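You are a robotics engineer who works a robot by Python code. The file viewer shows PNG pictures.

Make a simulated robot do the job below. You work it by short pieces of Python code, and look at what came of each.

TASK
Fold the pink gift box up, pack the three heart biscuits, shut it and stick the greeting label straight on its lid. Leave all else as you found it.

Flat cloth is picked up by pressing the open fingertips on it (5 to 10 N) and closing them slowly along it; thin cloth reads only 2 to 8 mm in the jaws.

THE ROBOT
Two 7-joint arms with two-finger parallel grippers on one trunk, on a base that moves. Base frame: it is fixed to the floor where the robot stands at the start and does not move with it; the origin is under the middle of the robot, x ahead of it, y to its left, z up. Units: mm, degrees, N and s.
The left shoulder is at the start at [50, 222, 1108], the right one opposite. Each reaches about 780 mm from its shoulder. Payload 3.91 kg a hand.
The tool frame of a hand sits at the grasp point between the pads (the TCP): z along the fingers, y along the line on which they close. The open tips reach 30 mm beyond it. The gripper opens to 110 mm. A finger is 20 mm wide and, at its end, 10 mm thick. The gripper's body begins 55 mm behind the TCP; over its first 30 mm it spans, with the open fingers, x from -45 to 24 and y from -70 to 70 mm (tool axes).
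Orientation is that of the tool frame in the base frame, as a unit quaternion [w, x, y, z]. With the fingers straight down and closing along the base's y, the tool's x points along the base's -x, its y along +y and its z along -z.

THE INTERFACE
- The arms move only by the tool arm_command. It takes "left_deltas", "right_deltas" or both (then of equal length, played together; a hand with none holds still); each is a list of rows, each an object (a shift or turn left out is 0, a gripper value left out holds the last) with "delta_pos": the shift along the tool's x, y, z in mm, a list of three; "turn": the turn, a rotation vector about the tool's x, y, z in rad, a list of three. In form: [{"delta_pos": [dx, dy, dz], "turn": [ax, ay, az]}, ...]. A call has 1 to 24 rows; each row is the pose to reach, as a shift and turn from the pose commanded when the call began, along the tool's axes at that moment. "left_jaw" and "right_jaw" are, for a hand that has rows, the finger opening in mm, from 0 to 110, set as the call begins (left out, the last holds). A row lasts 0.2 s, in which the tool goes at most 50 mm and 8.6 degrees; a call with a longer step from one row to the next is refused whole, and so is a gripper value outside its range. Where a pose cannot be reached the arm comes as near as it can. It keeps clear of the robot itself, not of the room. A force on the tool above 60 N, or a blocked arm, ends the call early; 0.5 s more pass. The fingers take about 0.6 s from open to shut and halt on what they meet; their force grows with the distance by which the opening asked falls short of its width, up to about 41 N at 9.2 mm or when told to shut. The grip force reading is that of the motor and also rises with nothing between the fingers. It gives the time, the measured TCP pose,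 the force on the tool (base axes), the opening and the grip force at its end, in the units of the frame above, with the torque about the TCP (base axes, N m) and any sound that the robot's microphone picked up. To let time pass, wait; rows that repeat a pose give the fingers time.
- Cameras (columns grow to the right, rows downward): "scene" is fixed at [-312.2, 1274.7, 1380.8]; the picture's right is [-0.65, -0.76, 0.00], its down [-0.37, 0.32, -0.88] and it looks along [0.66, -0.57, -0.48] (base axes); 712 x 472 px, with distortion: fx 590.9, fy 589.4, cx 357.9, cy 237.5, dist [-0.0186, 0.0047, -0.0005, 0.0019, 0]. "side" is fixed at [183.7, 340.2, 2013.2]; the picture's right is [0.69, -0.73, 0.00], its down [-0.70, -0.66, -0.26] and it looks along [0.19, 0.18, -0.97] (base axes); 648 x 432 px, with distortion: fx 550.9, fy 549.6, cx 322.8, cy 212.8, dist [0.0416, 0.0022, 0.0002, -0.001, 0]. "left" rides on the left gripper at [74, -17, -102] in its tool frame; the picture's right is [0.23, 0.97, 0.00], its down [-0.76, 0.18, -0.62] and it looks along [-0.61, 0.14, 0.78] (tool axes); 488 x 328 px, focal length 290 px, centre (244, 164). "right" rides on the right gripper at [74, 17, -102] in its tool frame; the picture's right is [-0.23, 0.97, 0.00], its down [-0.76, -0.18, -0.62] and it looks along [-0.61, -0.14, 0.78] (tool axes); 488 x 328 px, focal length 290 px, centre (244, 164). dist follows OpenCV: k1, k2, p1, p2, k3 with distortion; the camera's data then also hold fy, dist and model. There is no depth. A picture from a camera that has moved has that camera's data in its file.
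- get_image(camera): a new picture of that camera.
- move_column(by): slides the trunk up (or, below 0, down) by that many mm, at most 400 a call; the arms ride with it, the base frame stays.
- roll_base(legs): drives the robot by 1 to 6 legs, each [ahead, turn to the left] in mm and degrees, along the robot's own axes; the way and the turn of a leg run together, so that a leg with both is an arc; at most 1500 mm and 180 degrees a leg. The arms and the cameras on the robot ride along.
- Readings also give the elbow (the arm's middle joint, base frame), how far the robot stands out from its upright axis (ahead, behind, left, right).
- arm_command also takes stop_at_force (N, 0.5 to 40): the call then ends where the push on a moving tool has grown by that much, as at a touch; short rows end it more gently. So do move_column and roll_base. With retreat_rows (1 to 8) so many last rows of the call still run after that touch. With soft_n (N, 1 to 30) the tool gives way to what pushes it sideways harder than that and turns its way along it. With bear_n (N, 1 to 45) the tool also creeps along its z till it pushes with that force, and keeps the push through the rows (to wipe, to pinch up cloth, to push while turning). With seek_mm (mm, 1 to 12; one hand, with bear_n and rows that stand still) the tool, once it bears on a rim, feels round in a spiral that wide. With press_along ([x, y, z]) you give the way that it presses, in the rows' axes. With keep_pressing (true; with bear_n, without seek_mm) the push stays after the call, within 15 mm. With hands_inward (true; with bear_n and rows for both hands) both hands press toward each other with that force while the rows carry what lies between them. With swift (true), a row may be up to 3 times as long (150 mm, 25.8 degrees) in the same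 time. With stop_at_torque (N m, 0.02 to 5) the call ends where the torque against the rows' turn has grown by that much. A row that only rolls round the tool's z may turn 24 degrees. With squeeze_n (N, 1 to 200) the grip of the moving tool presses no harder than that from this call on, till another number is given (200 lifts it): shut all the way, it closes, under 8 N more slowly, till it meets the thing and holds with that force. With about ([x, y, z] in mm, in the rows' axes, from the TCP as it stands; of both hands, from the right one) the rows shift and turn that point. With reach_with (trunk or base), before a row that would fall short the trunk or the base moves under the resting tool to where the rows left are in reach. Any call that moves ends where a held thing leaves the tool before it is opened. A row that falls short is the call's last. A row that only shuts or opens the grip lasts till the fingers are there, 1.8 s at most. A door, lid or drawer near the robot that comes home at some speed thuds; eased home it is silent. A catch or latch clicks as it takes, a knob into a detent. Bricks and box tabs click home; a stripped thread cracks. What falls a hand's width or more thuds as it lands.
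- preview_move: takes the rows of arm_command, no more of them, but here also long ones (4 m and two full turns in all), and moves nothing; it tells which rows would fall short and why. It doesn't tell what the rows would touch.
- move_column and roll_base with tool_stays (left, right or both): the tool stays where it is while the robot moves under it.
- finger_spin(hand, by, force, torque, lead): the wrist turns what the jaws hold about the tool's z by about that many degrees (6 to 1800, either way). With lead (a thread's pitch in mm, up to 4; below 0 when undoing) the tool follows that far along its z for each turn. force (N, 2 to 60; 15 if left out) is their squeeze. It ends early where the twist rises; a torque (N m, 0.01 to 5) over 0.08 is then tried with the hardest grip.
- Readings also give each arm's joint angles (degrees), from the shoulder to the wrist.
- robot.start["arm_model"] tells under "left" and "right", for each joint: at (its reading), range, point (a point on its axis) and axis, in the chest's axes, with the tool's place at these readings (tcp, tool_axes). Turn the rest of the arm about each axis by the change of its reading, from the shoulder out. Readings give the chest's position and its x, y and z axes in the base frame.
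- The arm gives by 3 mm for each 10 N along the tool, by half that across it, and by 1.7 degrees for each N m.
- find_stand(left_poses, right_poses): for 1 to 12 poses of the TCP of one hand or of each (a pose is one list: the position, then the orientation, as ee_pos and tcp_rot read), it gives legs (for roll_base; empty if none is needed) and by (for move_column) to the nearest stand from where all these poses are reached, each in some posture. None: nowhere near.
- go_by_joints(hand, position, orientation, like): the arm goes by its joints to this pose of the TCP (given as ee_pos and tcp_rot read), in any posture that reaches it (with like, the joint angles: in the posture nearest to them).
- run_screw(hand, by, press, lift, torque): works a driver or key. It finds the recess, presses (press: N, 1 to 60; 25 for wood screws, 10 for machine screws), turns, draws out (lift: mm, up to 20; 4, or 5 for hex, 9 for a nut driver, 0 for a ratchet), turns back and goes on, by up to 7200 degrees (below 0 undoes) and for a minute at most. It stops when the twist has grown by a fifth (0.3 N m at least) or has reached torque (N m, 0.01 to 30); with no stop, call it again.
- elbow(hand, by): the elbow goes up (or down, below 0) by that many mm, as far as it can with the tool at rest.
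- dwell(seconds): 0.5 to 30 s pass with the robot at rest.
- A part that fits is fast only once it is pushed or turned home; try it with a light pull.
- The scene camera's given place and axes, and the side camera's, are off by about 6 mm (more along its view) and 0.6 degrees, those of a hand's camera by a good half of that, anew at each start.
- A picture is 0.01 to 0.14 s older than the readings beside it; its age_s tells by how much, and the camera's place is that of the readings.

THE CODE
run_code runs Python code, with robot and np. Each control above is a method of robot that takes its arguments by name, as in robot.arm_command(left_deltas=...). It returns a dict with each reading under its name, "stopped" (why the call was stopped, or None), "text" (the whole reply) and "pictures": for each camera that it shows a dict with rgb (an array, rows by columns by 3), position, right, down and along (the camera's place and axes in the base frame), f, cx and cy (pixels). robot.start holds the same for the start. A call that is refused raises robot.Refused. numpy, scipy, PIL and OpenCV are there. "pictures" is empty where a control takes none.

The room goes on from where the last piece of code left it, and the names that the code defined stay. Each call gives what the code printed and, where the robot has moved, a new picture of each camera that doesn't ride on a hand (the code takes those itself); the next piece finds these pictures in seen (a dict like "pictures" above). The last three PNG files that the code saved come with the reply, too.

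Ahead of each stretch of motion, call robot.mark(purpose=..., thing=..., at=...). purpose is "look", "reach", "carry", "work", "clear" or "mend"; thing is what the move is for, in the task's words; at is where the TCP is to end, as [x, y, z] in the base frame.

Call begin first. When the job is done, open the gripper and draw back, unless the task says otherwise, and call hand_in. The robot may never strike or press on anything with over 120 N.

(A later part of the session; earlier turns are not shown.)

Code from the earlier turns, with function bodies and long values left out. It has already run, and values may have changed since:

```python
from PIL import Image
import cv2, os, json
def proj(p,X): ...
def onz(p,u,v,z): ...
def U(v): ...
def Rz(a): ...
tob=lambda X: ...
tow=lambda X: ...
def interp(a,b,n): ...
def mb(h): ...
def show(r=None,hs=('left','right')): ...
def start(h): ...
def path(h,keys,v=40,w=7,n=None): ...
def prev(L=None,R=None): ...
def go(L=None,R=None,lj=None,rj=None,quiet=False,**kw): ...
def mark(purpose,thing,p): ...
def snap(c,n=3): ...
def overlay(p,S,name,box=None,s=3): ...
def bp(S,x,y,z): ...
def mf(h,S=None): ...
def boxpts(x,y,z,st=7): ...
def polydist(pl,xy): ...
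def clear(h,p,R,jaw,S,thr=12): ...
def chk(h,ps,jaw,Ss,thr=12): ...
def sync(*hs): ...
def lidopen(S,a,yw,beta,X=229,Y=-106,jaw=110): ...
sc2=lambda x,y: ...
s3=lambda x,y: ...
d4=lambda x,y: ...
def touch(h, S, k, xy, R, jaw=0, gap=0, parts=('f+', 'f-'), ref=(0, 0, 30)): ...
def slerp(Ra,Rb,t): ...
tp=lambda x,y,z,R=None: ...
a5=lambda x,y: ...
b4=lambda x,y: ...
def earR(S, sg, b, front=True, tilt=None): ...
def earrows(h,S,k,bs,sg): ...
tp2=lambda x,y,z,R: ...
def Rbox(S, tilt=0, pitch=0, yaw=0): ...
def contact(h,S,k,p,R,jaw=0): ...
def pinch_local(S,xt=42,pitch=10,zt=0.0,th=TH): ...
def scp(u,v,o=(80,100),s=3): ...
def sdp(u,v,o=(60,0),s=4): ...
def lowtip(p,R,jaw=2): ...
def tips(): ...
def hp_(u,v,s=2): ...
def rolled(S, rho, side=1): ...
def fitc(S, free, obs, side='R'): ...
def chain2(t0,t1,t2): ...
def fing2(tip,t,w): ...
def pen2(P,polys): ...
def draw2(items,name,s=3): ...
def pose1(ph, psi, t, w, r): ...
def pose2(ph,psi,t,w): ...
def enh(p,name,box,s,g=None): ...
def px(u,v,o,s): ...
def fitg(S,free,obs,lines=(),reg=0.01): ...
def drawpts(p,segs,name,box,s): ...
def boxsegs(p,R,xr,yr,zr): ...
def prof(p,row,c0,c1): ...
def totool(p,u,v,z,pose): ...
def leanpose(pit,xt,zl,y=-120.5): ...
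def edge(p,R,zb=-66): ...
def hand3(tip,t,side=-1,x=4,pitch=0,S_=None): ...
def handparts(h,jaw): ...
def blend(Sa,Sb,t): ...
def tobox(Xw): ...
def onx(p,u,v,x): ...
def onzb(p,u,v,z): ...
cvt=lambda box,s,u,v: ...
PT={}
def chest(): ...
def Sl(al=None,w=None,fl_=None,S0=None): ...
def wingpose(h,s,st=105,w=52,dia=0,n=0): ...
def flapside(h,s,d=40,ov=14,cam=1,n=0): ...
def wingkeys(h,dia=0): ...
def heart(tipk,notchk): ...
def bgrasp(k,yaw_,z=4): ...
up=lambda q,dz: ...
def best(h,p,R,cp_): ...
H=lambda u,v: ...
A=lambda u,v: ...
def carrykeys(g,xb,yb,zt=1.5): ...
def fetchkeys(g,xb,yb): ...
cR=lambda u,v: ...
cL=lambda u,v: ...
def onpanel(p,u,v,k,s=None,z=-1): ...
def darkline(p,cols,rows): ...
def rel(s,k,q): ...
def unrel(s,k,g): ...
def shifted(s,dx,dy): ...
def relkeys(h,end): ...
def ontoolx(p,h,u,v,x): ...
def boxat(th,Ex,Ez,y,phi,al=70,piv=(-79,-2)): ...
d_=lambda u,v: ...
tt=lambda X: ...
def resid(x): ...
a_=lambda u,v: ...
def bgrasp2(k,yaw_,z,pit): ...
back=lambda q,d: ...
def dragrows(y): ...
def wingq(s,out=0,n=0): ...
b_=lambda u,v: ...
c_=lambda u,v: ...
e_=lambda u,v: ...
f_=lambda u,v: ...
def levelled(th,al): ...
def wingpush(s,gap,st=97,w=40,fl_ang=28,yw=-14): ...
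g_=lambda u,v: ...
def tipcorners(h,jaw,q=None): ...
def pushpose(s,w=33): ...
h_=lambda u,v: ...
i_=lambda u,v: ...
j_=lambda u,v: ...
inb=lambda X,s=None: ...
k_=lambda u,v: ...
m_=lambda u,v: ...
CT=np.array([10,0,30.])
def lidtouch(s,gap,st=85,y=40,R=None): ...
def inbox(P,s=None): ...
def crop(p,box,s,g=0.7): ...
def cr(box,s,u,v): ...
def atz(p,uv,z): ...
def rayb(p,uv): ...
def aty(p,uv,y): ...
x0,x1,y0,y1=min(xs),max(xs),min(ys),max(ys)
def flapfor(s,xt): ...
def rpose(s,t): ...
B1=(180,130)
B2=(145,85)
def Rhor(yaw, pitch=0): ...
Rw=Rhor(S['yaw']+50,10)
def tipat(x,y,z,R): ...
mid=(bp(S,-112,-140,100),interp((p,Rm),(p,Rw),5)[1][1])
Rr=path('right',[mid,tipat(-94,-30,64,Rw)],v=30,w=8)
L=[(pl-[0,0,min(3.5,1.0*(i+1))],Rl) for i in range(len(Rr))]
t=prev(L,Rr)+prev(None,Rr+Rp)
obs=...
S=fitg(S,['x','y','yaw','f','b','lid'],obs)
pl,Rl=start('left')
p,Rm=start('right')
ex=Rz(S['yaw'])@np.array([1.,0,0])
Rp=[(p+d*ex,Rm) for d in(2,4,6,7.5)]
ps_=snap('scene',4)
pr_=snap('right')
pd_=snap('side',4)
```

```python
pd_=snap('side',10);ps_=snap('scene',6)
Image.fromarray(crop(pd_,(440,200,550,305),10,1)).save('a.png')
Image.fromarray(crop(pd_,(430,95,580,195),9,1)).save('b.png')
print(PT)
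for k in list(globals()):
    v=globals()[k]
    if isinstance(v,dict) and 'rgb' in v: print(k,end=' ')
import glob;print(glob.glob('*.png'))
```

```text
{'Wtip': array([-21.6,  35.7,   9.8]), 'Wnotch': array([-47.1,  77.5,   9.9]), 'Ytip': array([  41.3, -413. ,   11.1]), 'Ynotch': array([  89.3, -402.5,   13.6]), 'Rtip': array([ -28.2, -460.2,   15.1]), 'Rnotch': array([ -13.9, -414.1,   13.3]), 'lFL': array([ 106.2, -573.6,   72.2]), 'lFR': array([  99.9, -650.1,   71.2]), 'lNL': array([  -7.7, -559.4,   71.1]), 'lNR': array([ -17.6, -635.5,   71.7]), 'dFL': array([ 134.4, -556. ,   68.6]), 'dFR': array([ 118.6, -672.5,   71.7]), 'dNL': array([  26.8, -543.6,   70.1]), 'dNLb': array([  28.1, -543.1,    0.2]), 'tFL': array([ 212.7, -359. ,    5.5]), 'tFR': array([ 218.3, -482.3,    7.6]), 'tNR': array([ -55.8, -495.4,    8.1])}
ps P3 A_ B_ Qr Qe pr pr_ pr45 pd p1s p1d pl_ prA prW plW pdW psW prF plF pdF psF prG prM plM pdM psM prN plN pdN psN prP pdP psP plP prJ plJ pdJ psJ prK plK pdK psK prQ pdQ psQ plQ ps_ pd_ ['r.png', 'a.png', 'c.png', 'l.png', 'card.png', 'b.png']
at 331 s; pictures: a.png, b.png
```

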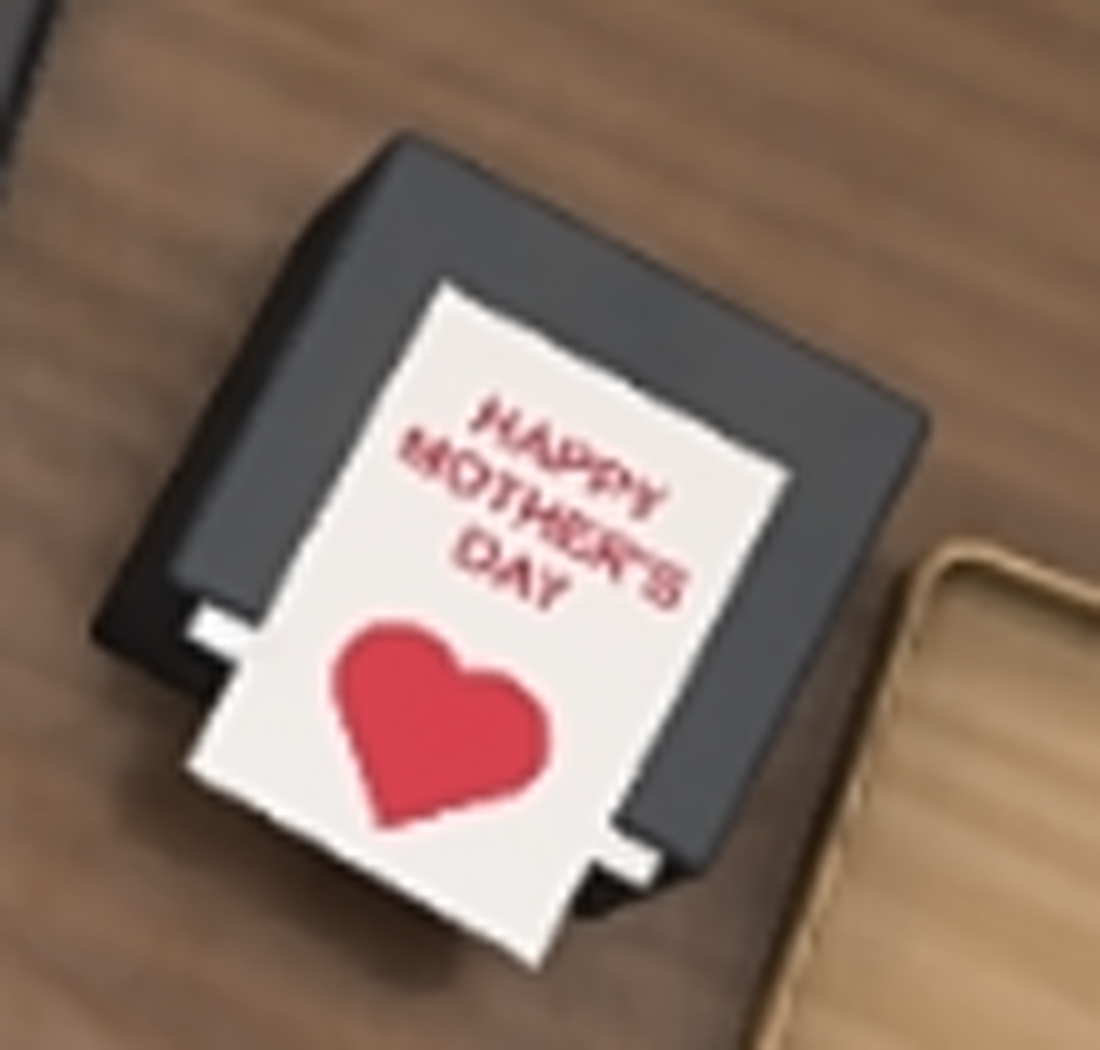

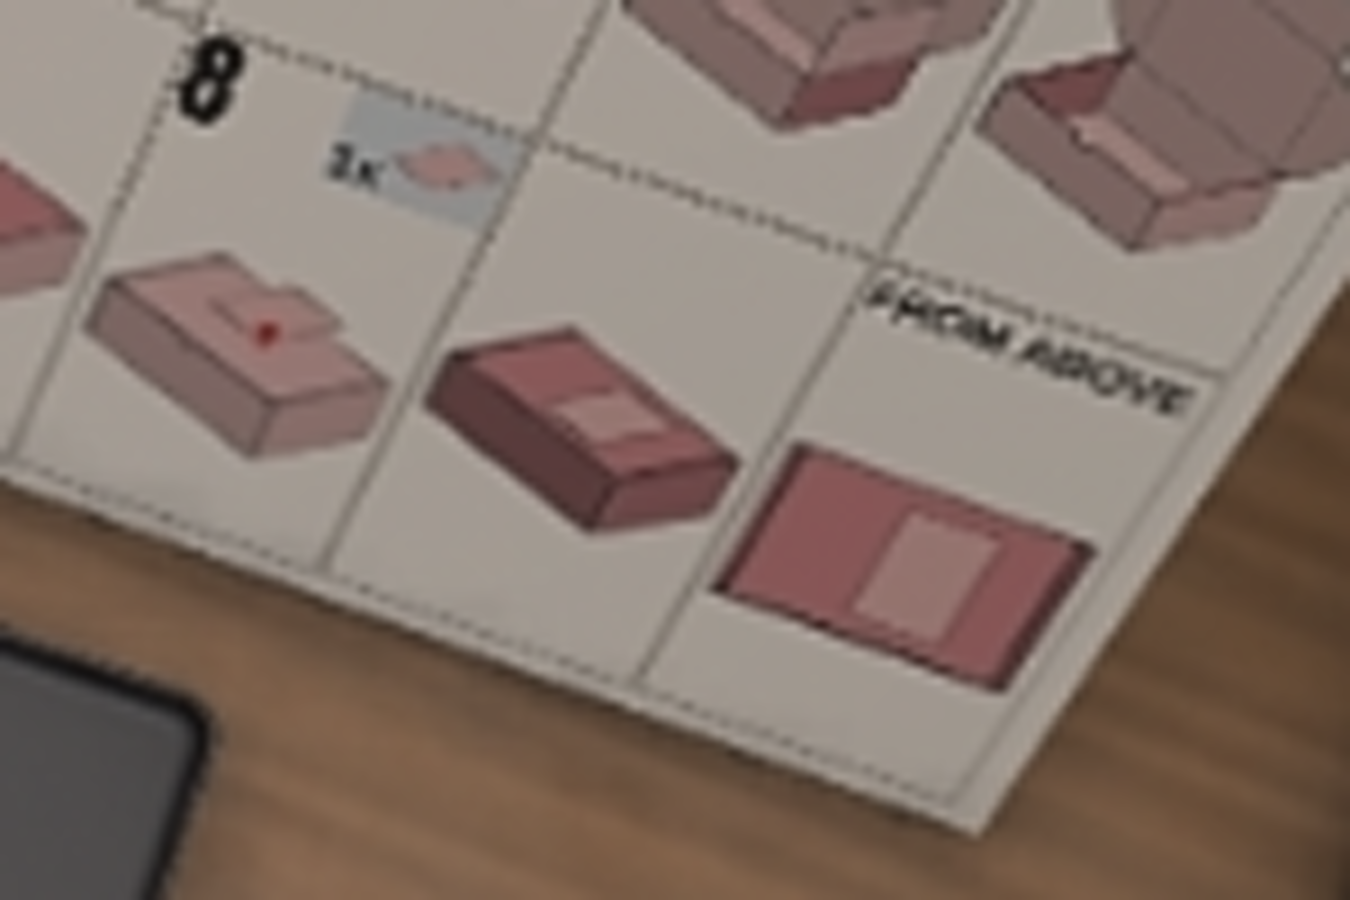

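```python
src=np.float32([cr((430,95),9,*q) for q in[(797,440),(1095,547),(1003,692),(712,588)]])
dst=np.float32([(100,100),(100+249*3,100),(100+249*3,100+161*3),(100,100+161*3)])
H=cv2.getPerspectiveTransform(src,dst)
a=cv2.warpPerspective(pd_['rgb'],H,(950,690),flags=cv2.INTER_CUBIC);a=np.clip((a.astype(float)-30)*1.7,0,255).astype(np.uint8)
Image.fromarray(a).save('a.png')
lab=cv2.perspectiveTransform(np.float32([[cr((430,95),9,*q) for q in[(912,510),(1001,541),(940,640),(852,608)]]]),H)[0]
print((lab-[100+249*1.5,100+161*1.5])/3)
Image.open('card.png').save('b.png')
```

```text
[[-16.7 -55.1]
 [ 57.5 -55.9]
 [ 57.7  53.3]
 [-17.6  52.8]]
at 331 s; pictures: a.png, b.png
```

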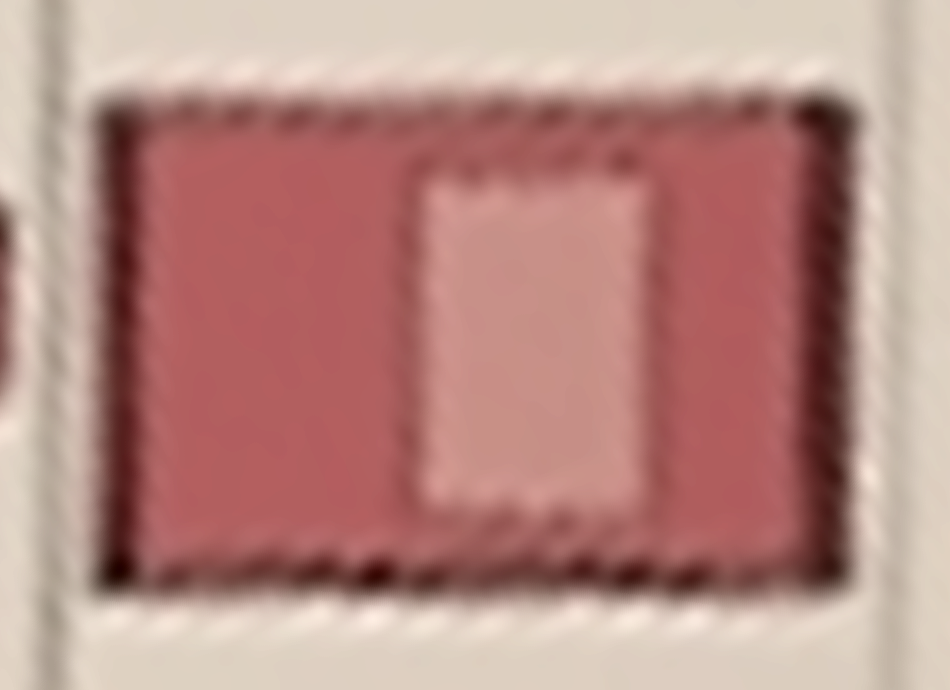

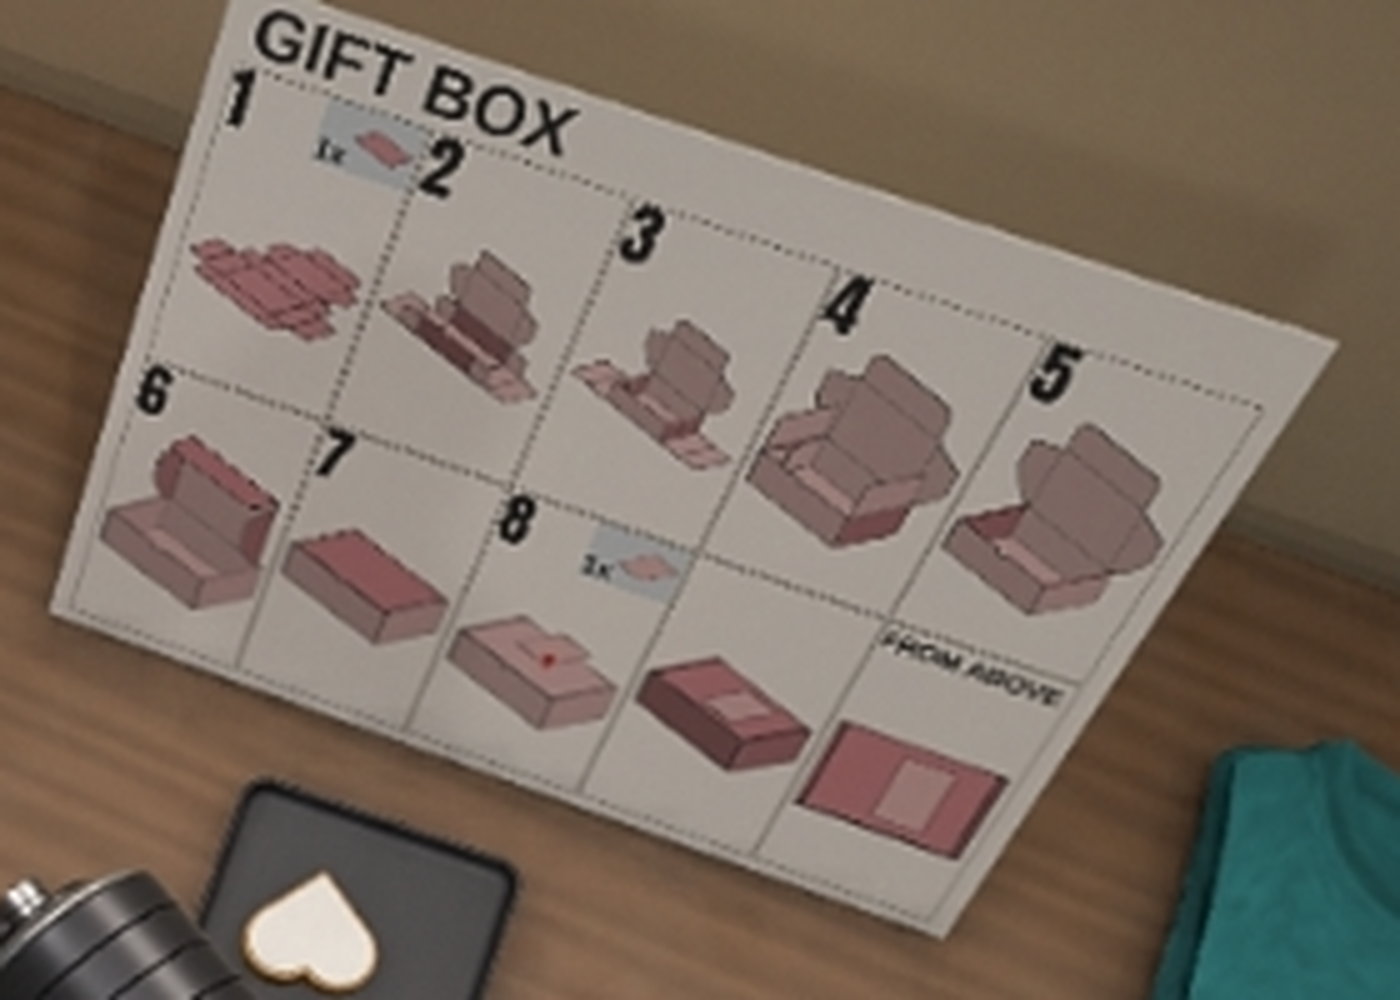

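```python
S['f']=90.
BL=(440,200)
def lab_side(p,B,s,pts,z): return np.array([tob(onz(p,*cr(B,s,*q),tow([0,0,z])[2])) for q in pts])
C=lab_side(pd_,BL,10,[(443,281),(794,472),(538,970),(187,767)],71.4);print(C)
dirv=U((C[0]+C[1])/2-(C[2]+C[3])/2);LY=np.degrees(np.arctan2(dirv[1],dirv[0]));NE=(C[2]+C[3])/2;print(LY,NE,np.linalg.norm(C[0]-C[3]),np.linalg.norm(C[0]-C[1]))
print('strip',lab_side(pd_,BL,10,[(205,602),(186,634),(662,852),(645,886)],70))
NE=np.array([-12.65,-597.45,71.4]);LY=-7.2;Rg=Rhor(LY,0);dirv=Rg[:,2]
PRE=(NE-(30+25)*dirv,Rg);GR=(NE-(30-17)*dirv,Rg)
sync('left');p,Rm=start('right');ex=Rz(S['yaw'])@np.array([1.,0,0])
keys=[(p-22*ex+[0,-8,4],Rhor(62,9),25),(np.array([-50,-250,95.]),Rhor(35,8),45),(np.array([-85,-480,88.]),Rhor(3,3),45),(PRE[0],Rg,35)]
Rr=path('right',keys,v=45,w=7)
Ll=path('left',[(mb('left')[0]+[0,0,15],mb('left')[1]),(bp(S,-15,50,150),Rbox(S,0,2))],v=15);Ll+= [Ll[-1]]*(len(Rr)-len(Ll))
chk('right',Rr,24,S,10);print(len(Rr));t=prev(Ll,Rr+[]);t2=prev(None,[PRE,GR])
```

```text
[[ 106.7 -573.2   71.4]
 [  97.3 -650.7   71.4]
 [ -18.6 -636.    71.4]
 [  -8.5 -559.5   71.4]]
-7.00238974423976 [ -13.6 -597.8   71.4] 115.98471112295182 78.02210762252464
strip [[  24.8 -551.7   70. ]
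 [  17.1 -550.4   70. ]
 [  13.7 -651.2   70. ]
 [   6.  -650.3   70. ]]
15
PREVIEW 15 15 every row is in reach
PREVIEW 0 2 every row is in reach
at 331 s; pictures: scene, side
```

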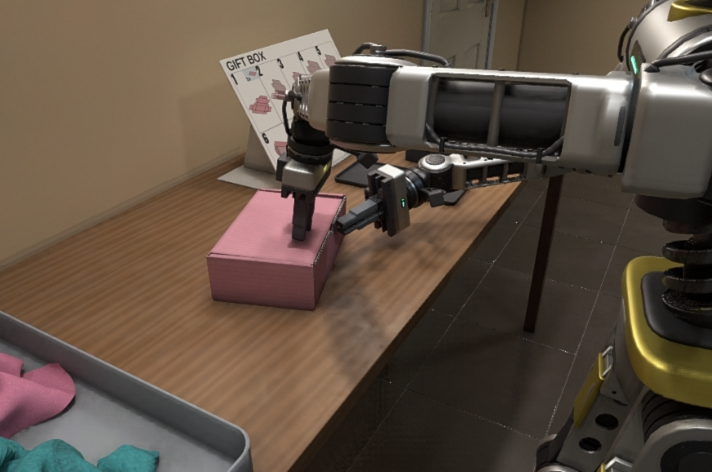

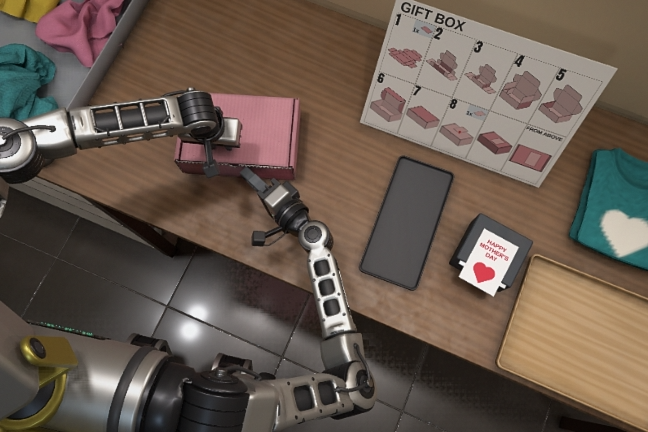

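```python
pl,Rl=mb('left')
L1=[(pl+[0,0,d],Rl) for d in(3,12)];R1=interp((p,Rm),keys[0][:2],2)
mark('clear','gift box',R1[-1][0]);r=go(L1,R1,quiet=True)
Rr=path('right',keys[1:],v=45,w=7);Ll=path('left',[(bp(S,-15,50,150),Rbox(S,0,2))],v=12);Ll+=[Ll[-1]]*(len(Rr)-len(Ll))
mark('reach','greeting label',PRE[0]);r=go(Ll,Rr,lj=30,rj=22)
pr_=snap('right',4);pl_=snap('left',4);pd_=snap('side',4);ps_=snap('scene',4)
def drawpts(p,P,s=2,col=(0,255,255),a=None,closed=True):
    a=cv2.resize(p['rgb'],None,fx=s,fy=s,interpolation=cv2.INTER_CUBIC) if a is None else a
    uv=(proj(p,np.array([tow(q) for q in P]))+.5)*s
    cv2.polylines(a,[np.round(uv*16).astype(np.int32)],closed,col,1,cv2.LINE_AA,4);return a
Image.fromarray(drawpts(pr_,[PT[k] for k in('lFL','lFR','lNR','lNL')],3)).save('a.png')
Image.fromarray(overlay(pl_,S,None,None,2)).save('b.png')
Image.fromarray(crop(ps_,(180,130,400,340),5)).save('c.png')
```

```text
> left joints allow a turn about the tool's z of: [240.0, -100.0]
  > right joints allow a turn about the tool's z of: [200.0, -180.0]
  > left joints allow a turn about the tool's z of: [230.0, -110.0]
  > right joints allow a turn about the tool's z of: [200.0, -170.0]
t=335.2 left: tcp [ 69.9  23.  146. ] z [0.03, 0.01, -1.0] x [-0.94, -0.33, -0.03] F [-0.3  0.1  0. ] T [0.01, 0.03, 0.02] jaw 29.8 0.1 q [89, -4, -101, 46, 96, -81, 58]
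t=335.2 right: tcp [ -66.7 -591.3   73.1] z [0.99, -0.12, -0.0] x [0.12, 0.99, -0.0] F [ 0.4 -0.5 -0.3] T [-0.02, -0.03, 0.01] jaw 22.1 0.0 q [-28, 19, 48, 88, 136, -29, -16]
at 335 s; pictures: scene, side, a.png, b.png, c.png
```

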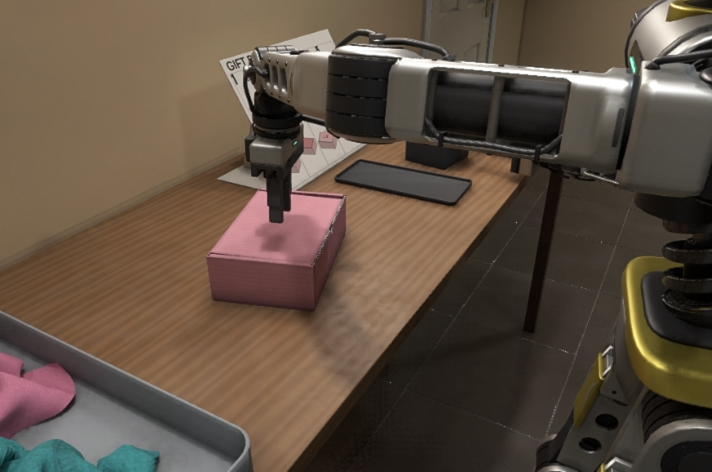

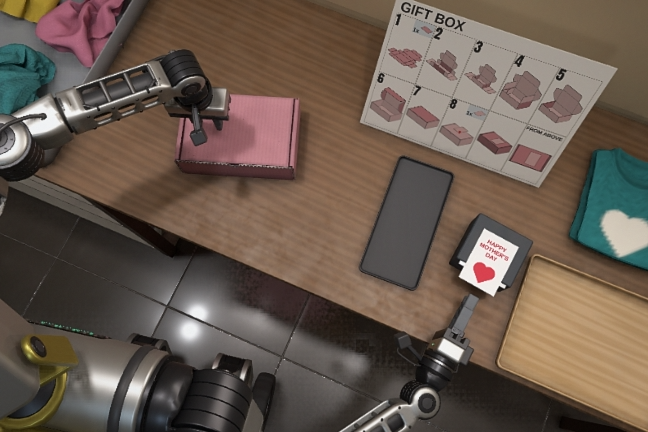

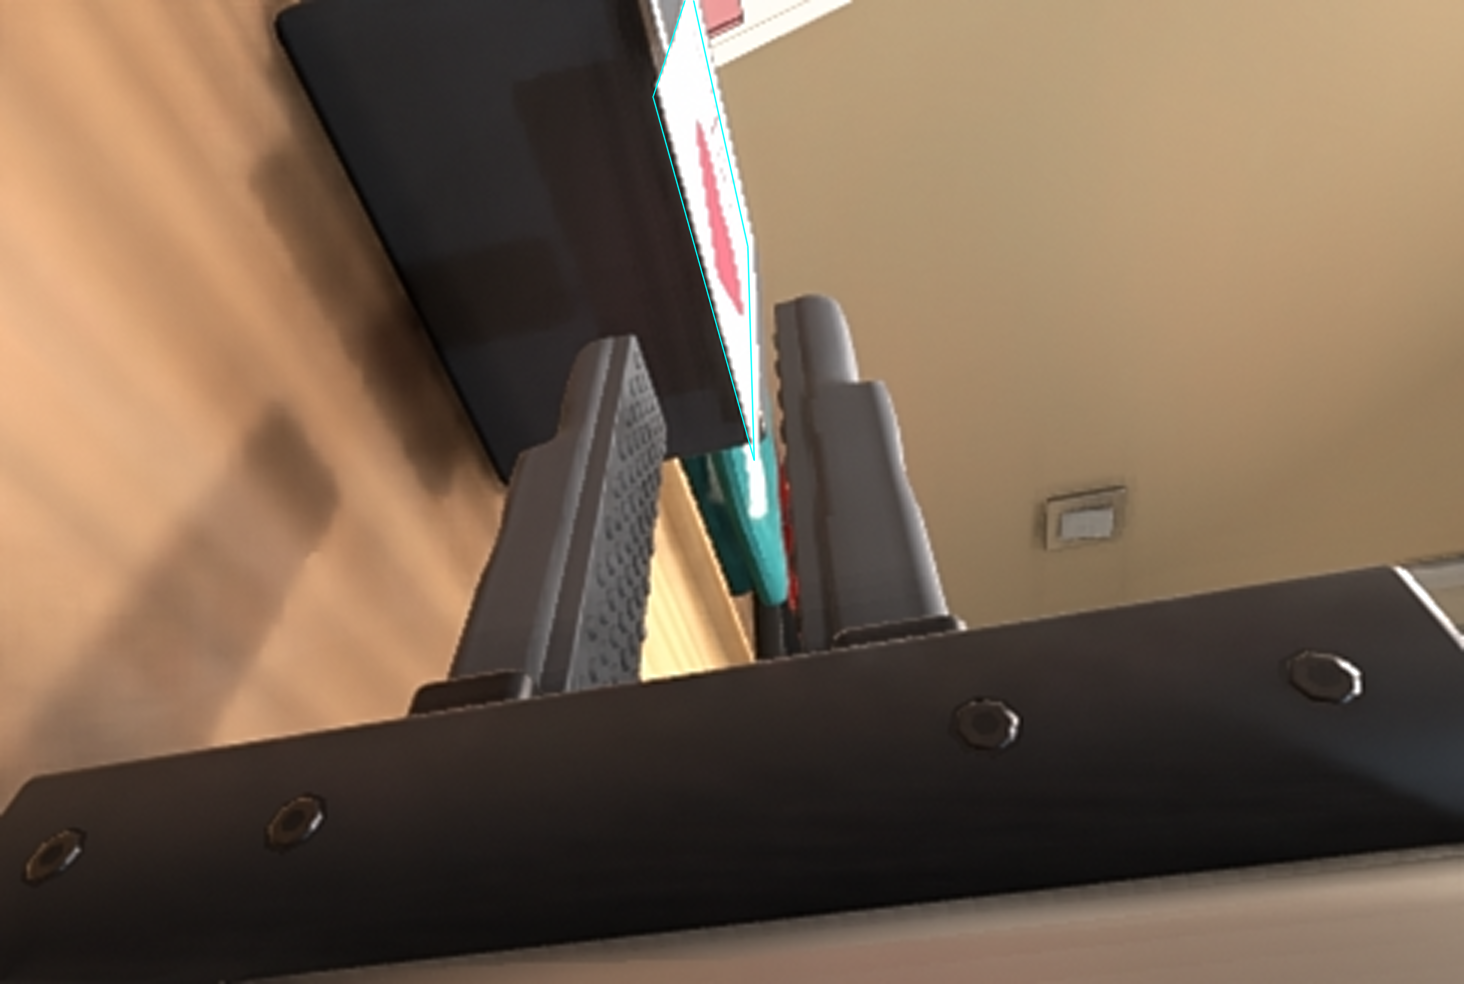

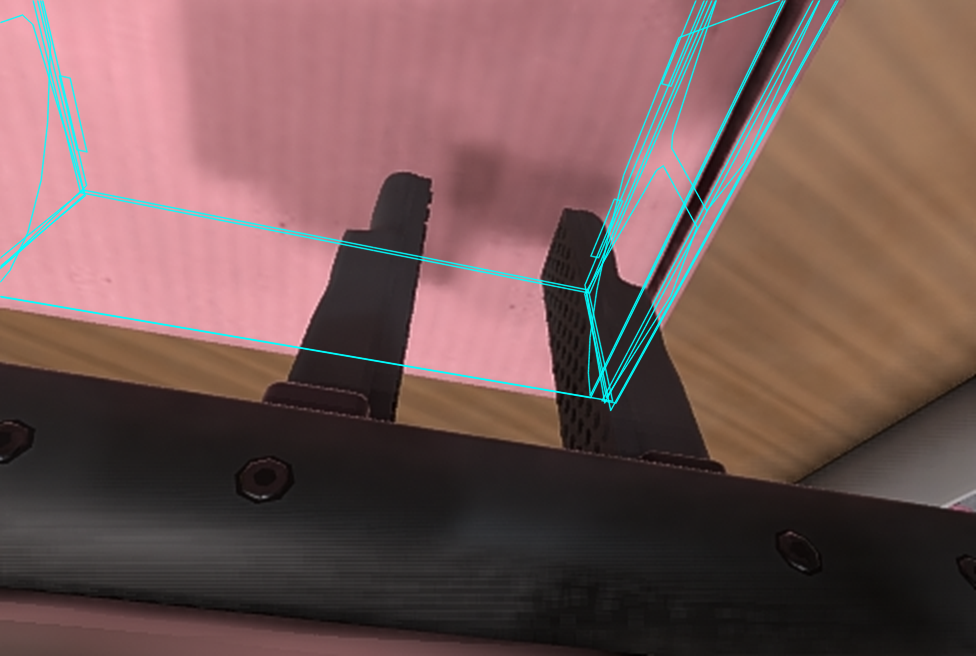

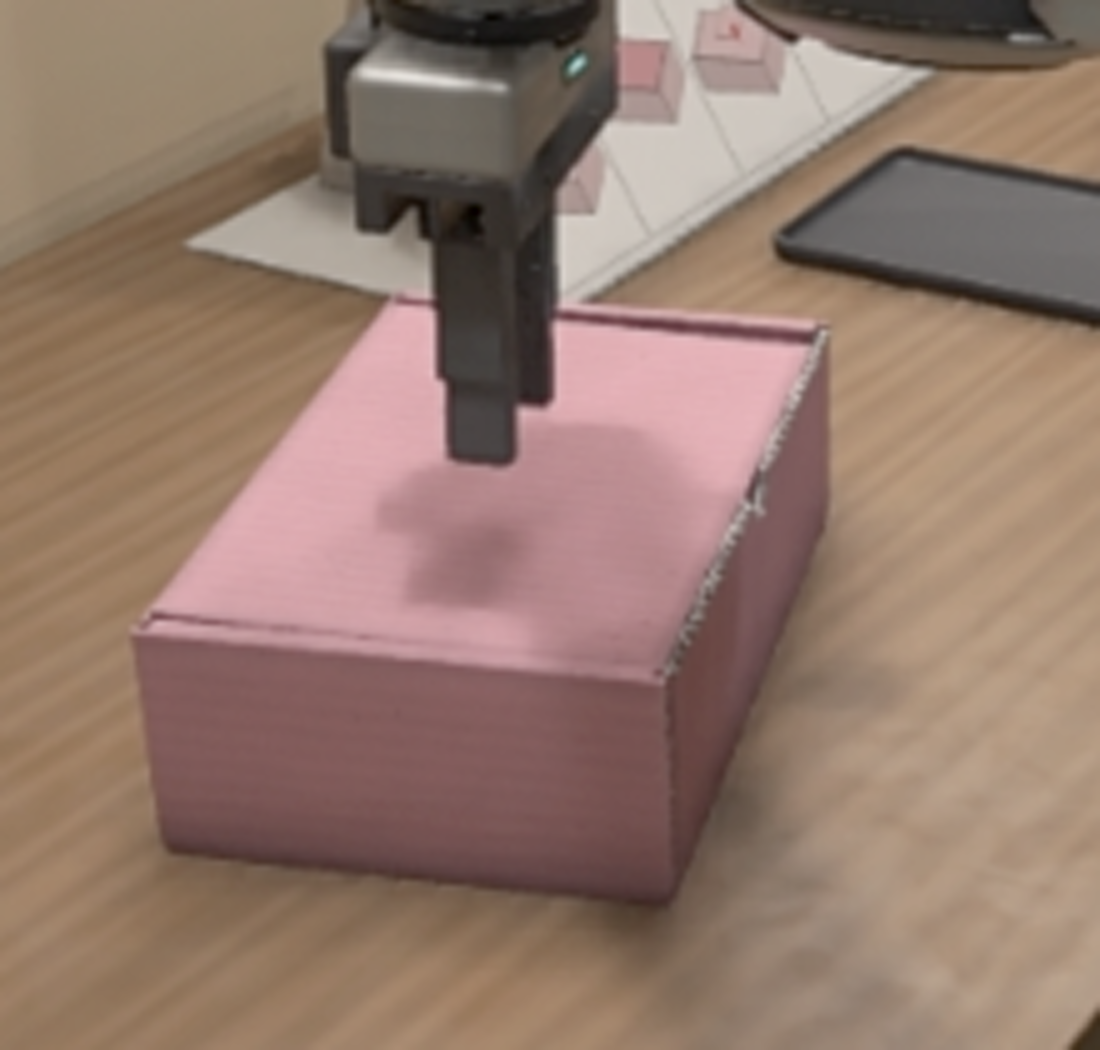

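```python
GR=(NE-(30-16)*dirv+[0,0,-1.3],Rg)
Rr=path('right',[GR],v=12)
mark('reach','greeting label',GR[0]);r=go(None,Rr,quiet=True);show(None,('right',))
pr0=snap('right',3)
r=go(None,[GR],rj=0)
pr_=snap('right',4);pd_=snap('side',6)
Image.fromarray(np.hstack([crop(pr0,(120,0,360,240),3,1),crop(pr_,(120,0,360,240),3,1)])).save('a.png')
Image.fromarray(crop(pd_,(430,200,550,340),8,1)).save('b.png')
```

```text
> right joints allow a turn about the tool's z of: [200.0, -170.0]
t=336.7 right: tcp [ -25.1 -596.8   70.2] z [0.99, -0.12, -0.0] x [0.12, 0.99, -0.0] F [ 0.4 -0.4 -0.2] T [0.01, -0.03, 0.02] jaw 22.1 0.1 q [-21, 22, 45, 82, 134, -27, -15]
  > right joints allow a turn about the tool's z of: [200.0, -170.0]
t=337.2 left: tcp [ 69.7  23.2 146.1] z [0.03, 0.01, -1.0] x [-0.94, -0.33, -0.03] F [ 0.5 -0.5  0.4] T [-0.0, -0.01, -0.01] jaw 29.8 0.0 q [89, -4, -101, 46, 96, -81, 58]
t=337.2 right: tcp [ -26.7 -597.1   72.3] z [0.99, -0.12, 0.0] x [0.12, 0.99, -0.0] F [ 0.2 -0.4  3. ] T [0.02, -0.22, 0.02] jaw 0.2 40.0 q [-21, 22, 45, 82, 134, -28, -15]
at 337 s; pictures: scene, side, a.png, b.png
```

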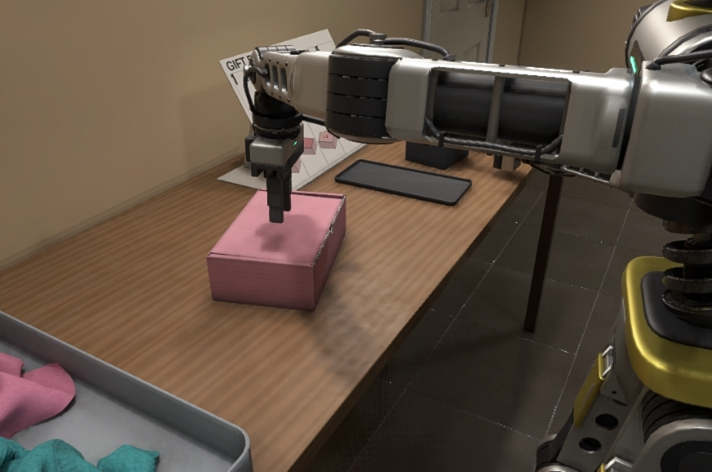

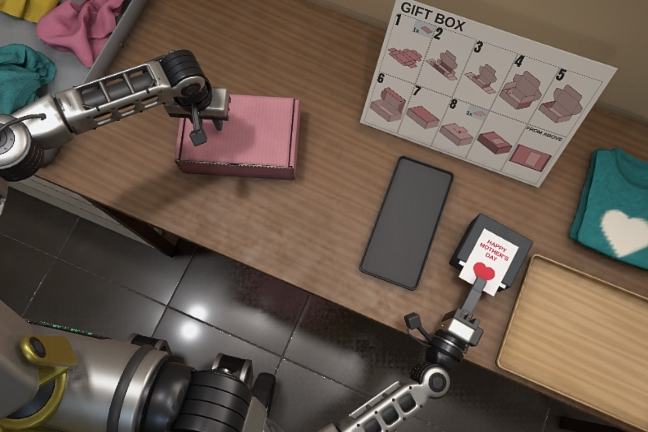

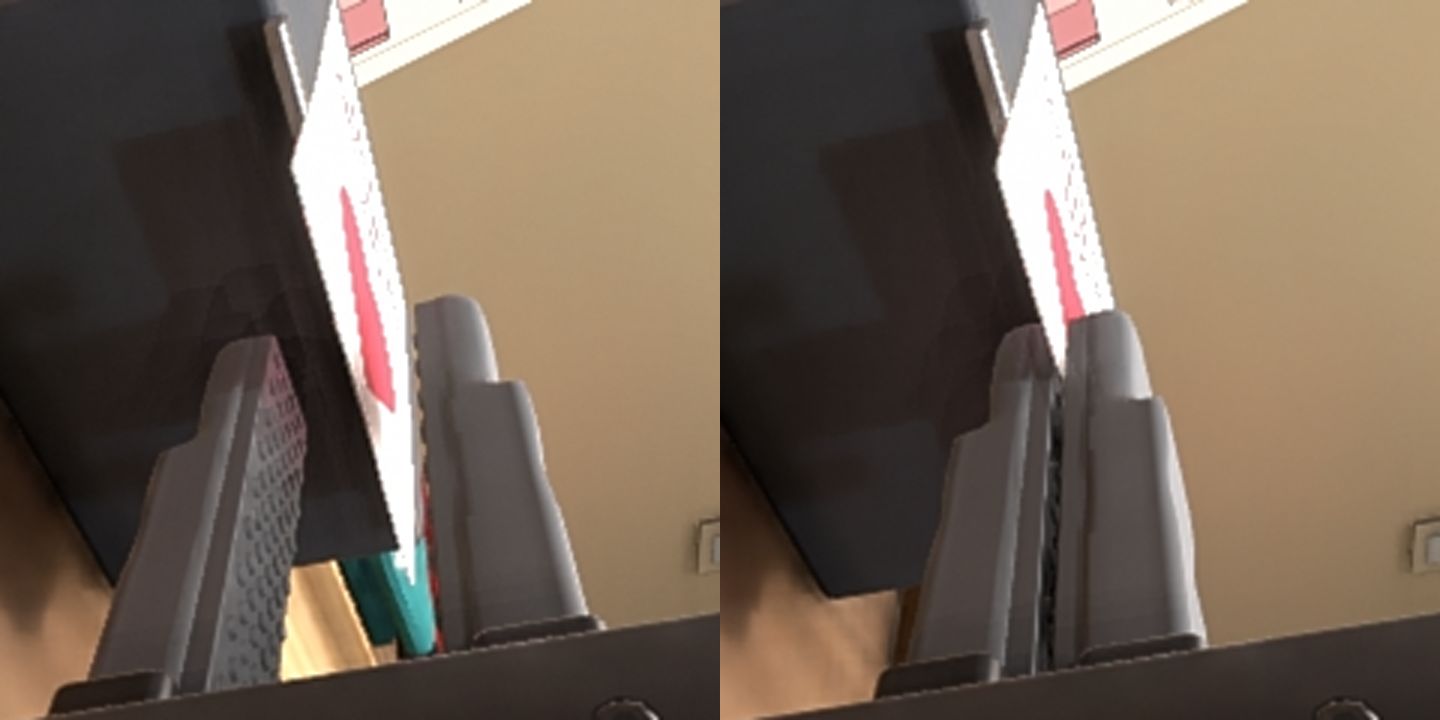

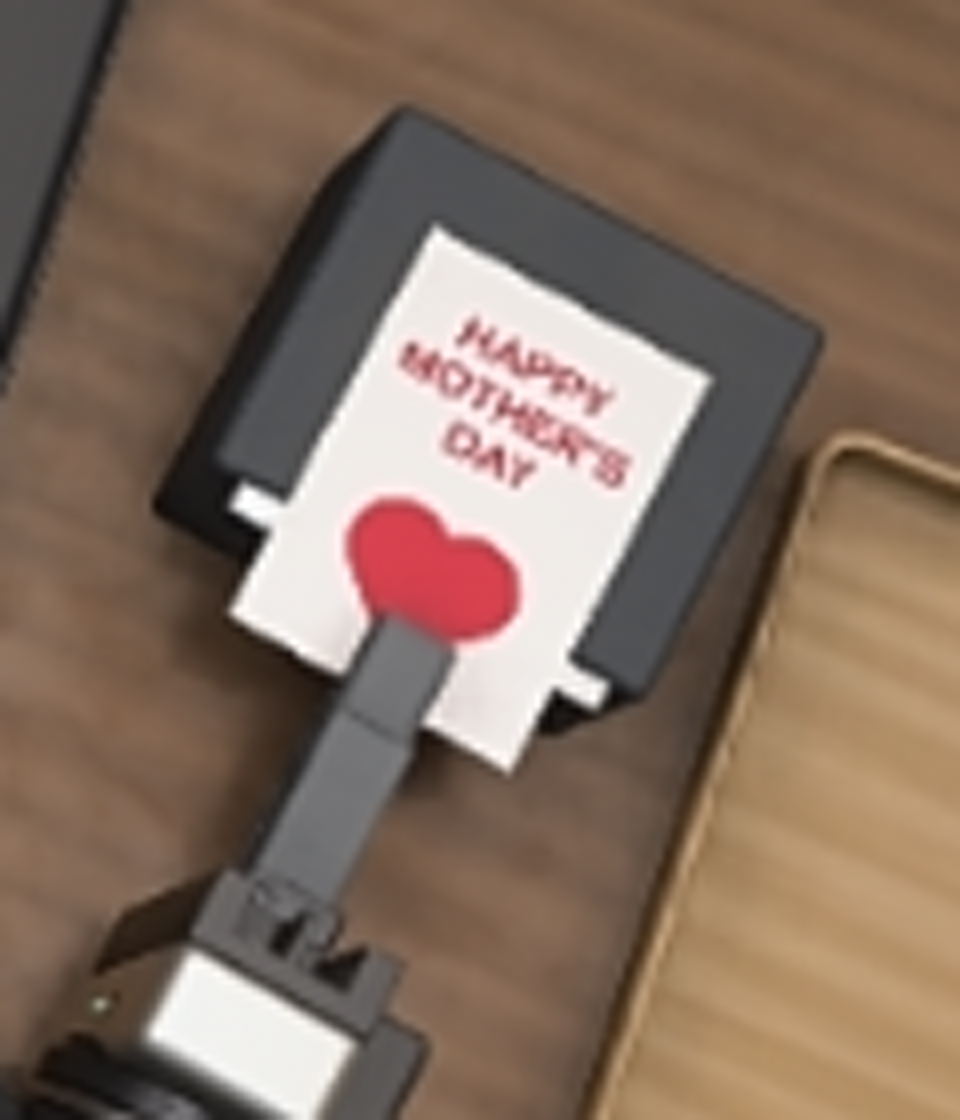

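```python
p,Rm=start('right')
Rr=[(p-b*dirv+[0,0,u],Rm) for b,u in((.5,3),(2,6),(5,10),(8,14),(11,18),(14,22))]
mark('carry','greeting label',Rr[-1][0]);r=go(None,Rr,stop_at_force=14)
pr_=snap('right',4);pd_=snap('side',6)
Image.fromarray(crop(pr_,(60,0,360,240),4,1)).save('a.png')
Image.fromarray(crop(pd_,(430,200,550,340),8,1)).save('b.png')
```

```text
> right joints allow a turn about the tool's z of: [200.0, -170.0]
t=339.0 left: tcp [ 70.  23. 146.] z [0.03, 0.01, -1.0] x [-0.94, -0.33, -0.03] F [ 0.1 -0.1 -0.2] T [-0.01, 0.03, 0.02] jaw 29.8 0.1 q [90, -4, -101, 46, 96, -81, 58]
t=339.0 right: tcp [ -39.8 -594.9   91.9] z [0.99, -0.12, -0.01] x [0.12, 0.99, -0.0] F [0.7 0.2 0.1] T [0.03, -0.0, -0.03] jaw 0.1 39.8 q [-27, 23, 45, 89, 135, -24, -12]
at 339 s; pictures: scene, side, a.png, b.png
```

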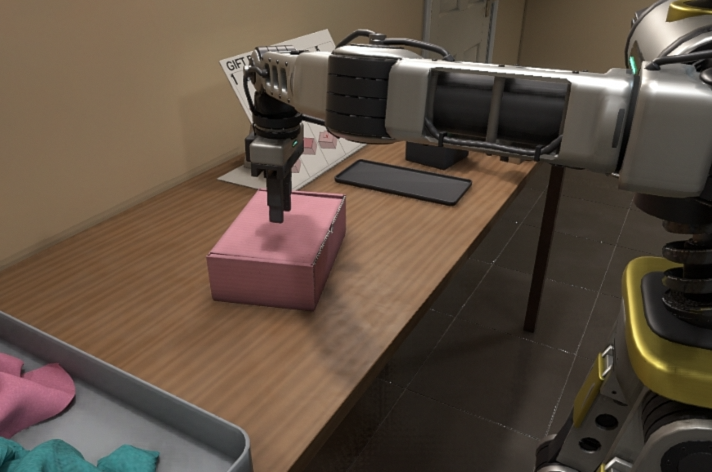

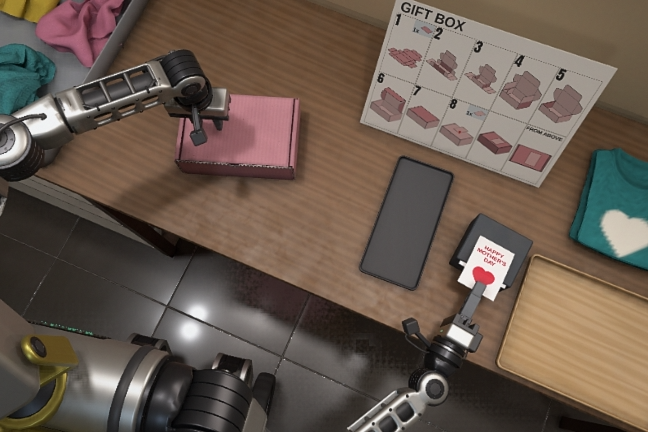

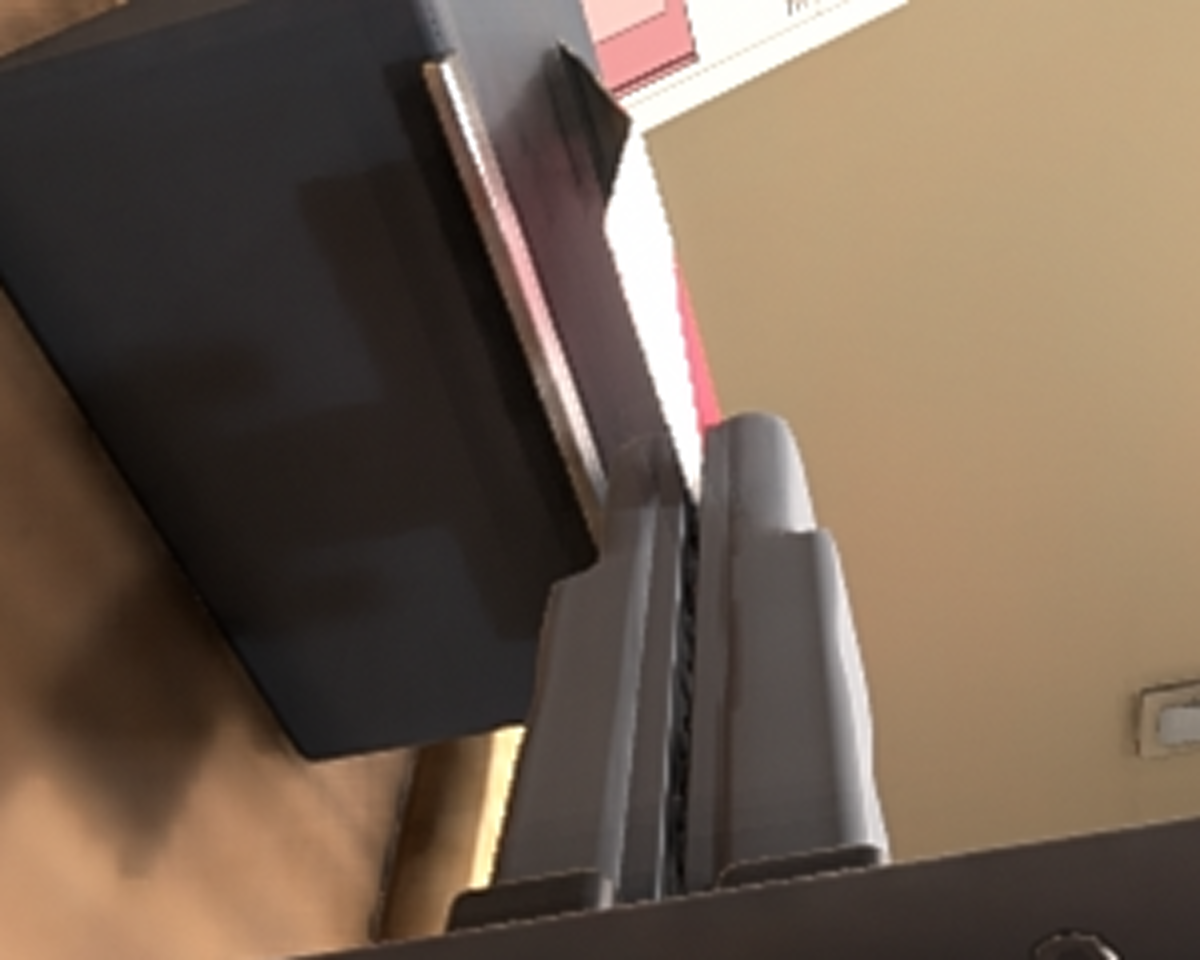

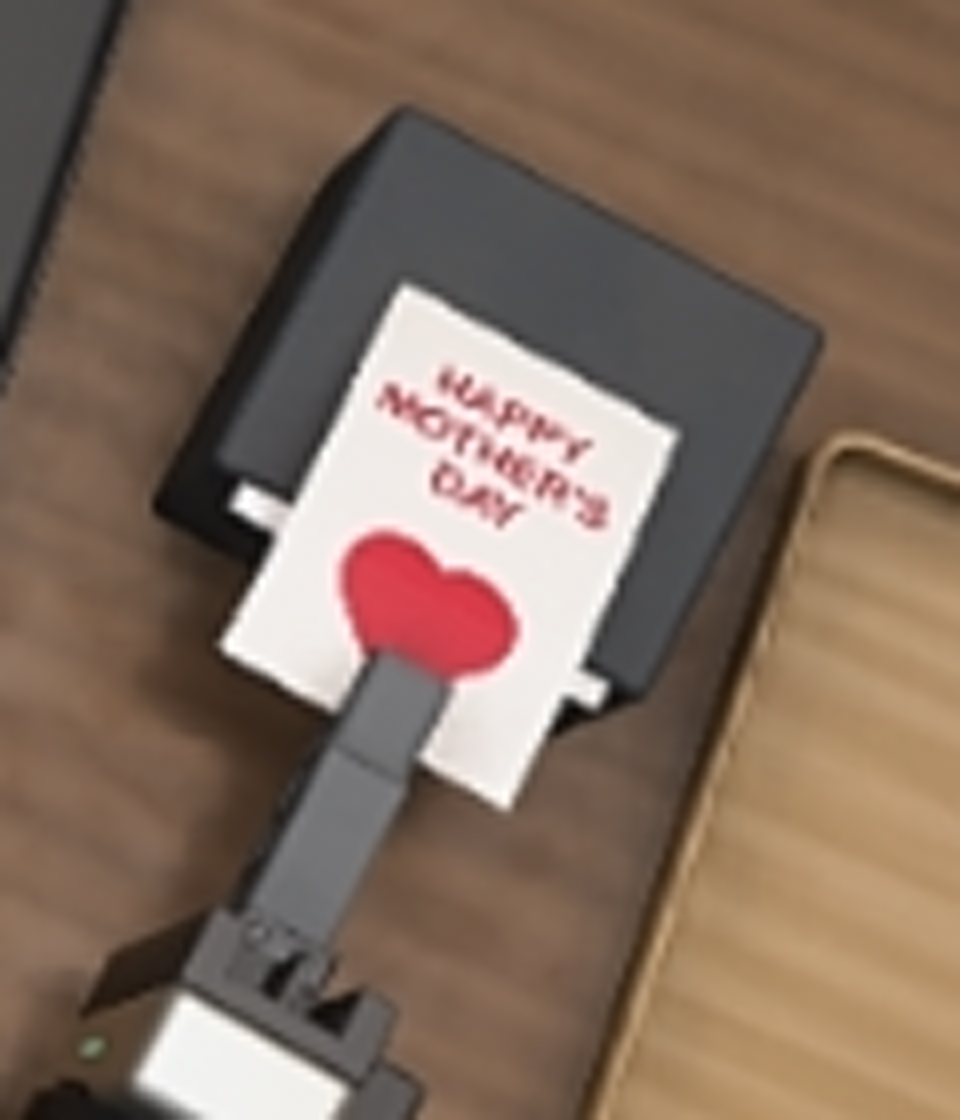

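```python
p,Rm=start('right');Rp_=Rhor(S['yaw'],0)
H1=(bp(S,-70,-195,150),Rp_)
Rr=path('right',[(p+[-2,8,38],Rm,25),(np.array([-15,-440,150.]),Rhor(5,0),45),(H1[0],Rp_,40)],v=45)
print(H1[0],len(Rr));t=prev(None,Rr)
if 'every row is in reach' in t:
    mark('carry','greeting label',H1[0]);r=go(None,Rr)
    pr_=snap('right',4);pd_=snap('side',6);ps_=snap('scene',6)
    Image.fromarray(crop(pr_,(60,0,360,240),4,1)).save('a.png')
    Image.fromarray(crop(pd_,(270,100,400,240),8,1)).save('b.png')
    Image.fromarray(crop(ps_,(280,110,440,230),7,1)).save('c.png')
```

```text
[  99.5 -225.9  150. ] 14
PREVIEW 0 14 every row is in reach
  > right joints allow a turn about the tool's z of: [210.0, -210.0]
t=342.2 left: tcp [ 69.8  22.9 146.1] z [0.03, 0.01, -1.0] x [-0.94, -0.33, -0.03] F [-0.1  0.   0. ] T [-0.03, -0.01, -0.01] jaw 29.8 0.1 q [90, -4, -101, 46, 96, -81, 58]
t=342.2 right: tcp [  98.7 -227.1  150. ] z [0.94, 0.34, 0.0] x [-0.34, 0.94, -0.0] F [ 0.  -0.2 -0.6] T [0.01, -0.0, -0.01] jaw 0.1 39.9 q [2, 41, -19, 106, 139, 16, -10]
at 342 s; pictures: scene, side, a.png, b.png, c.png
```

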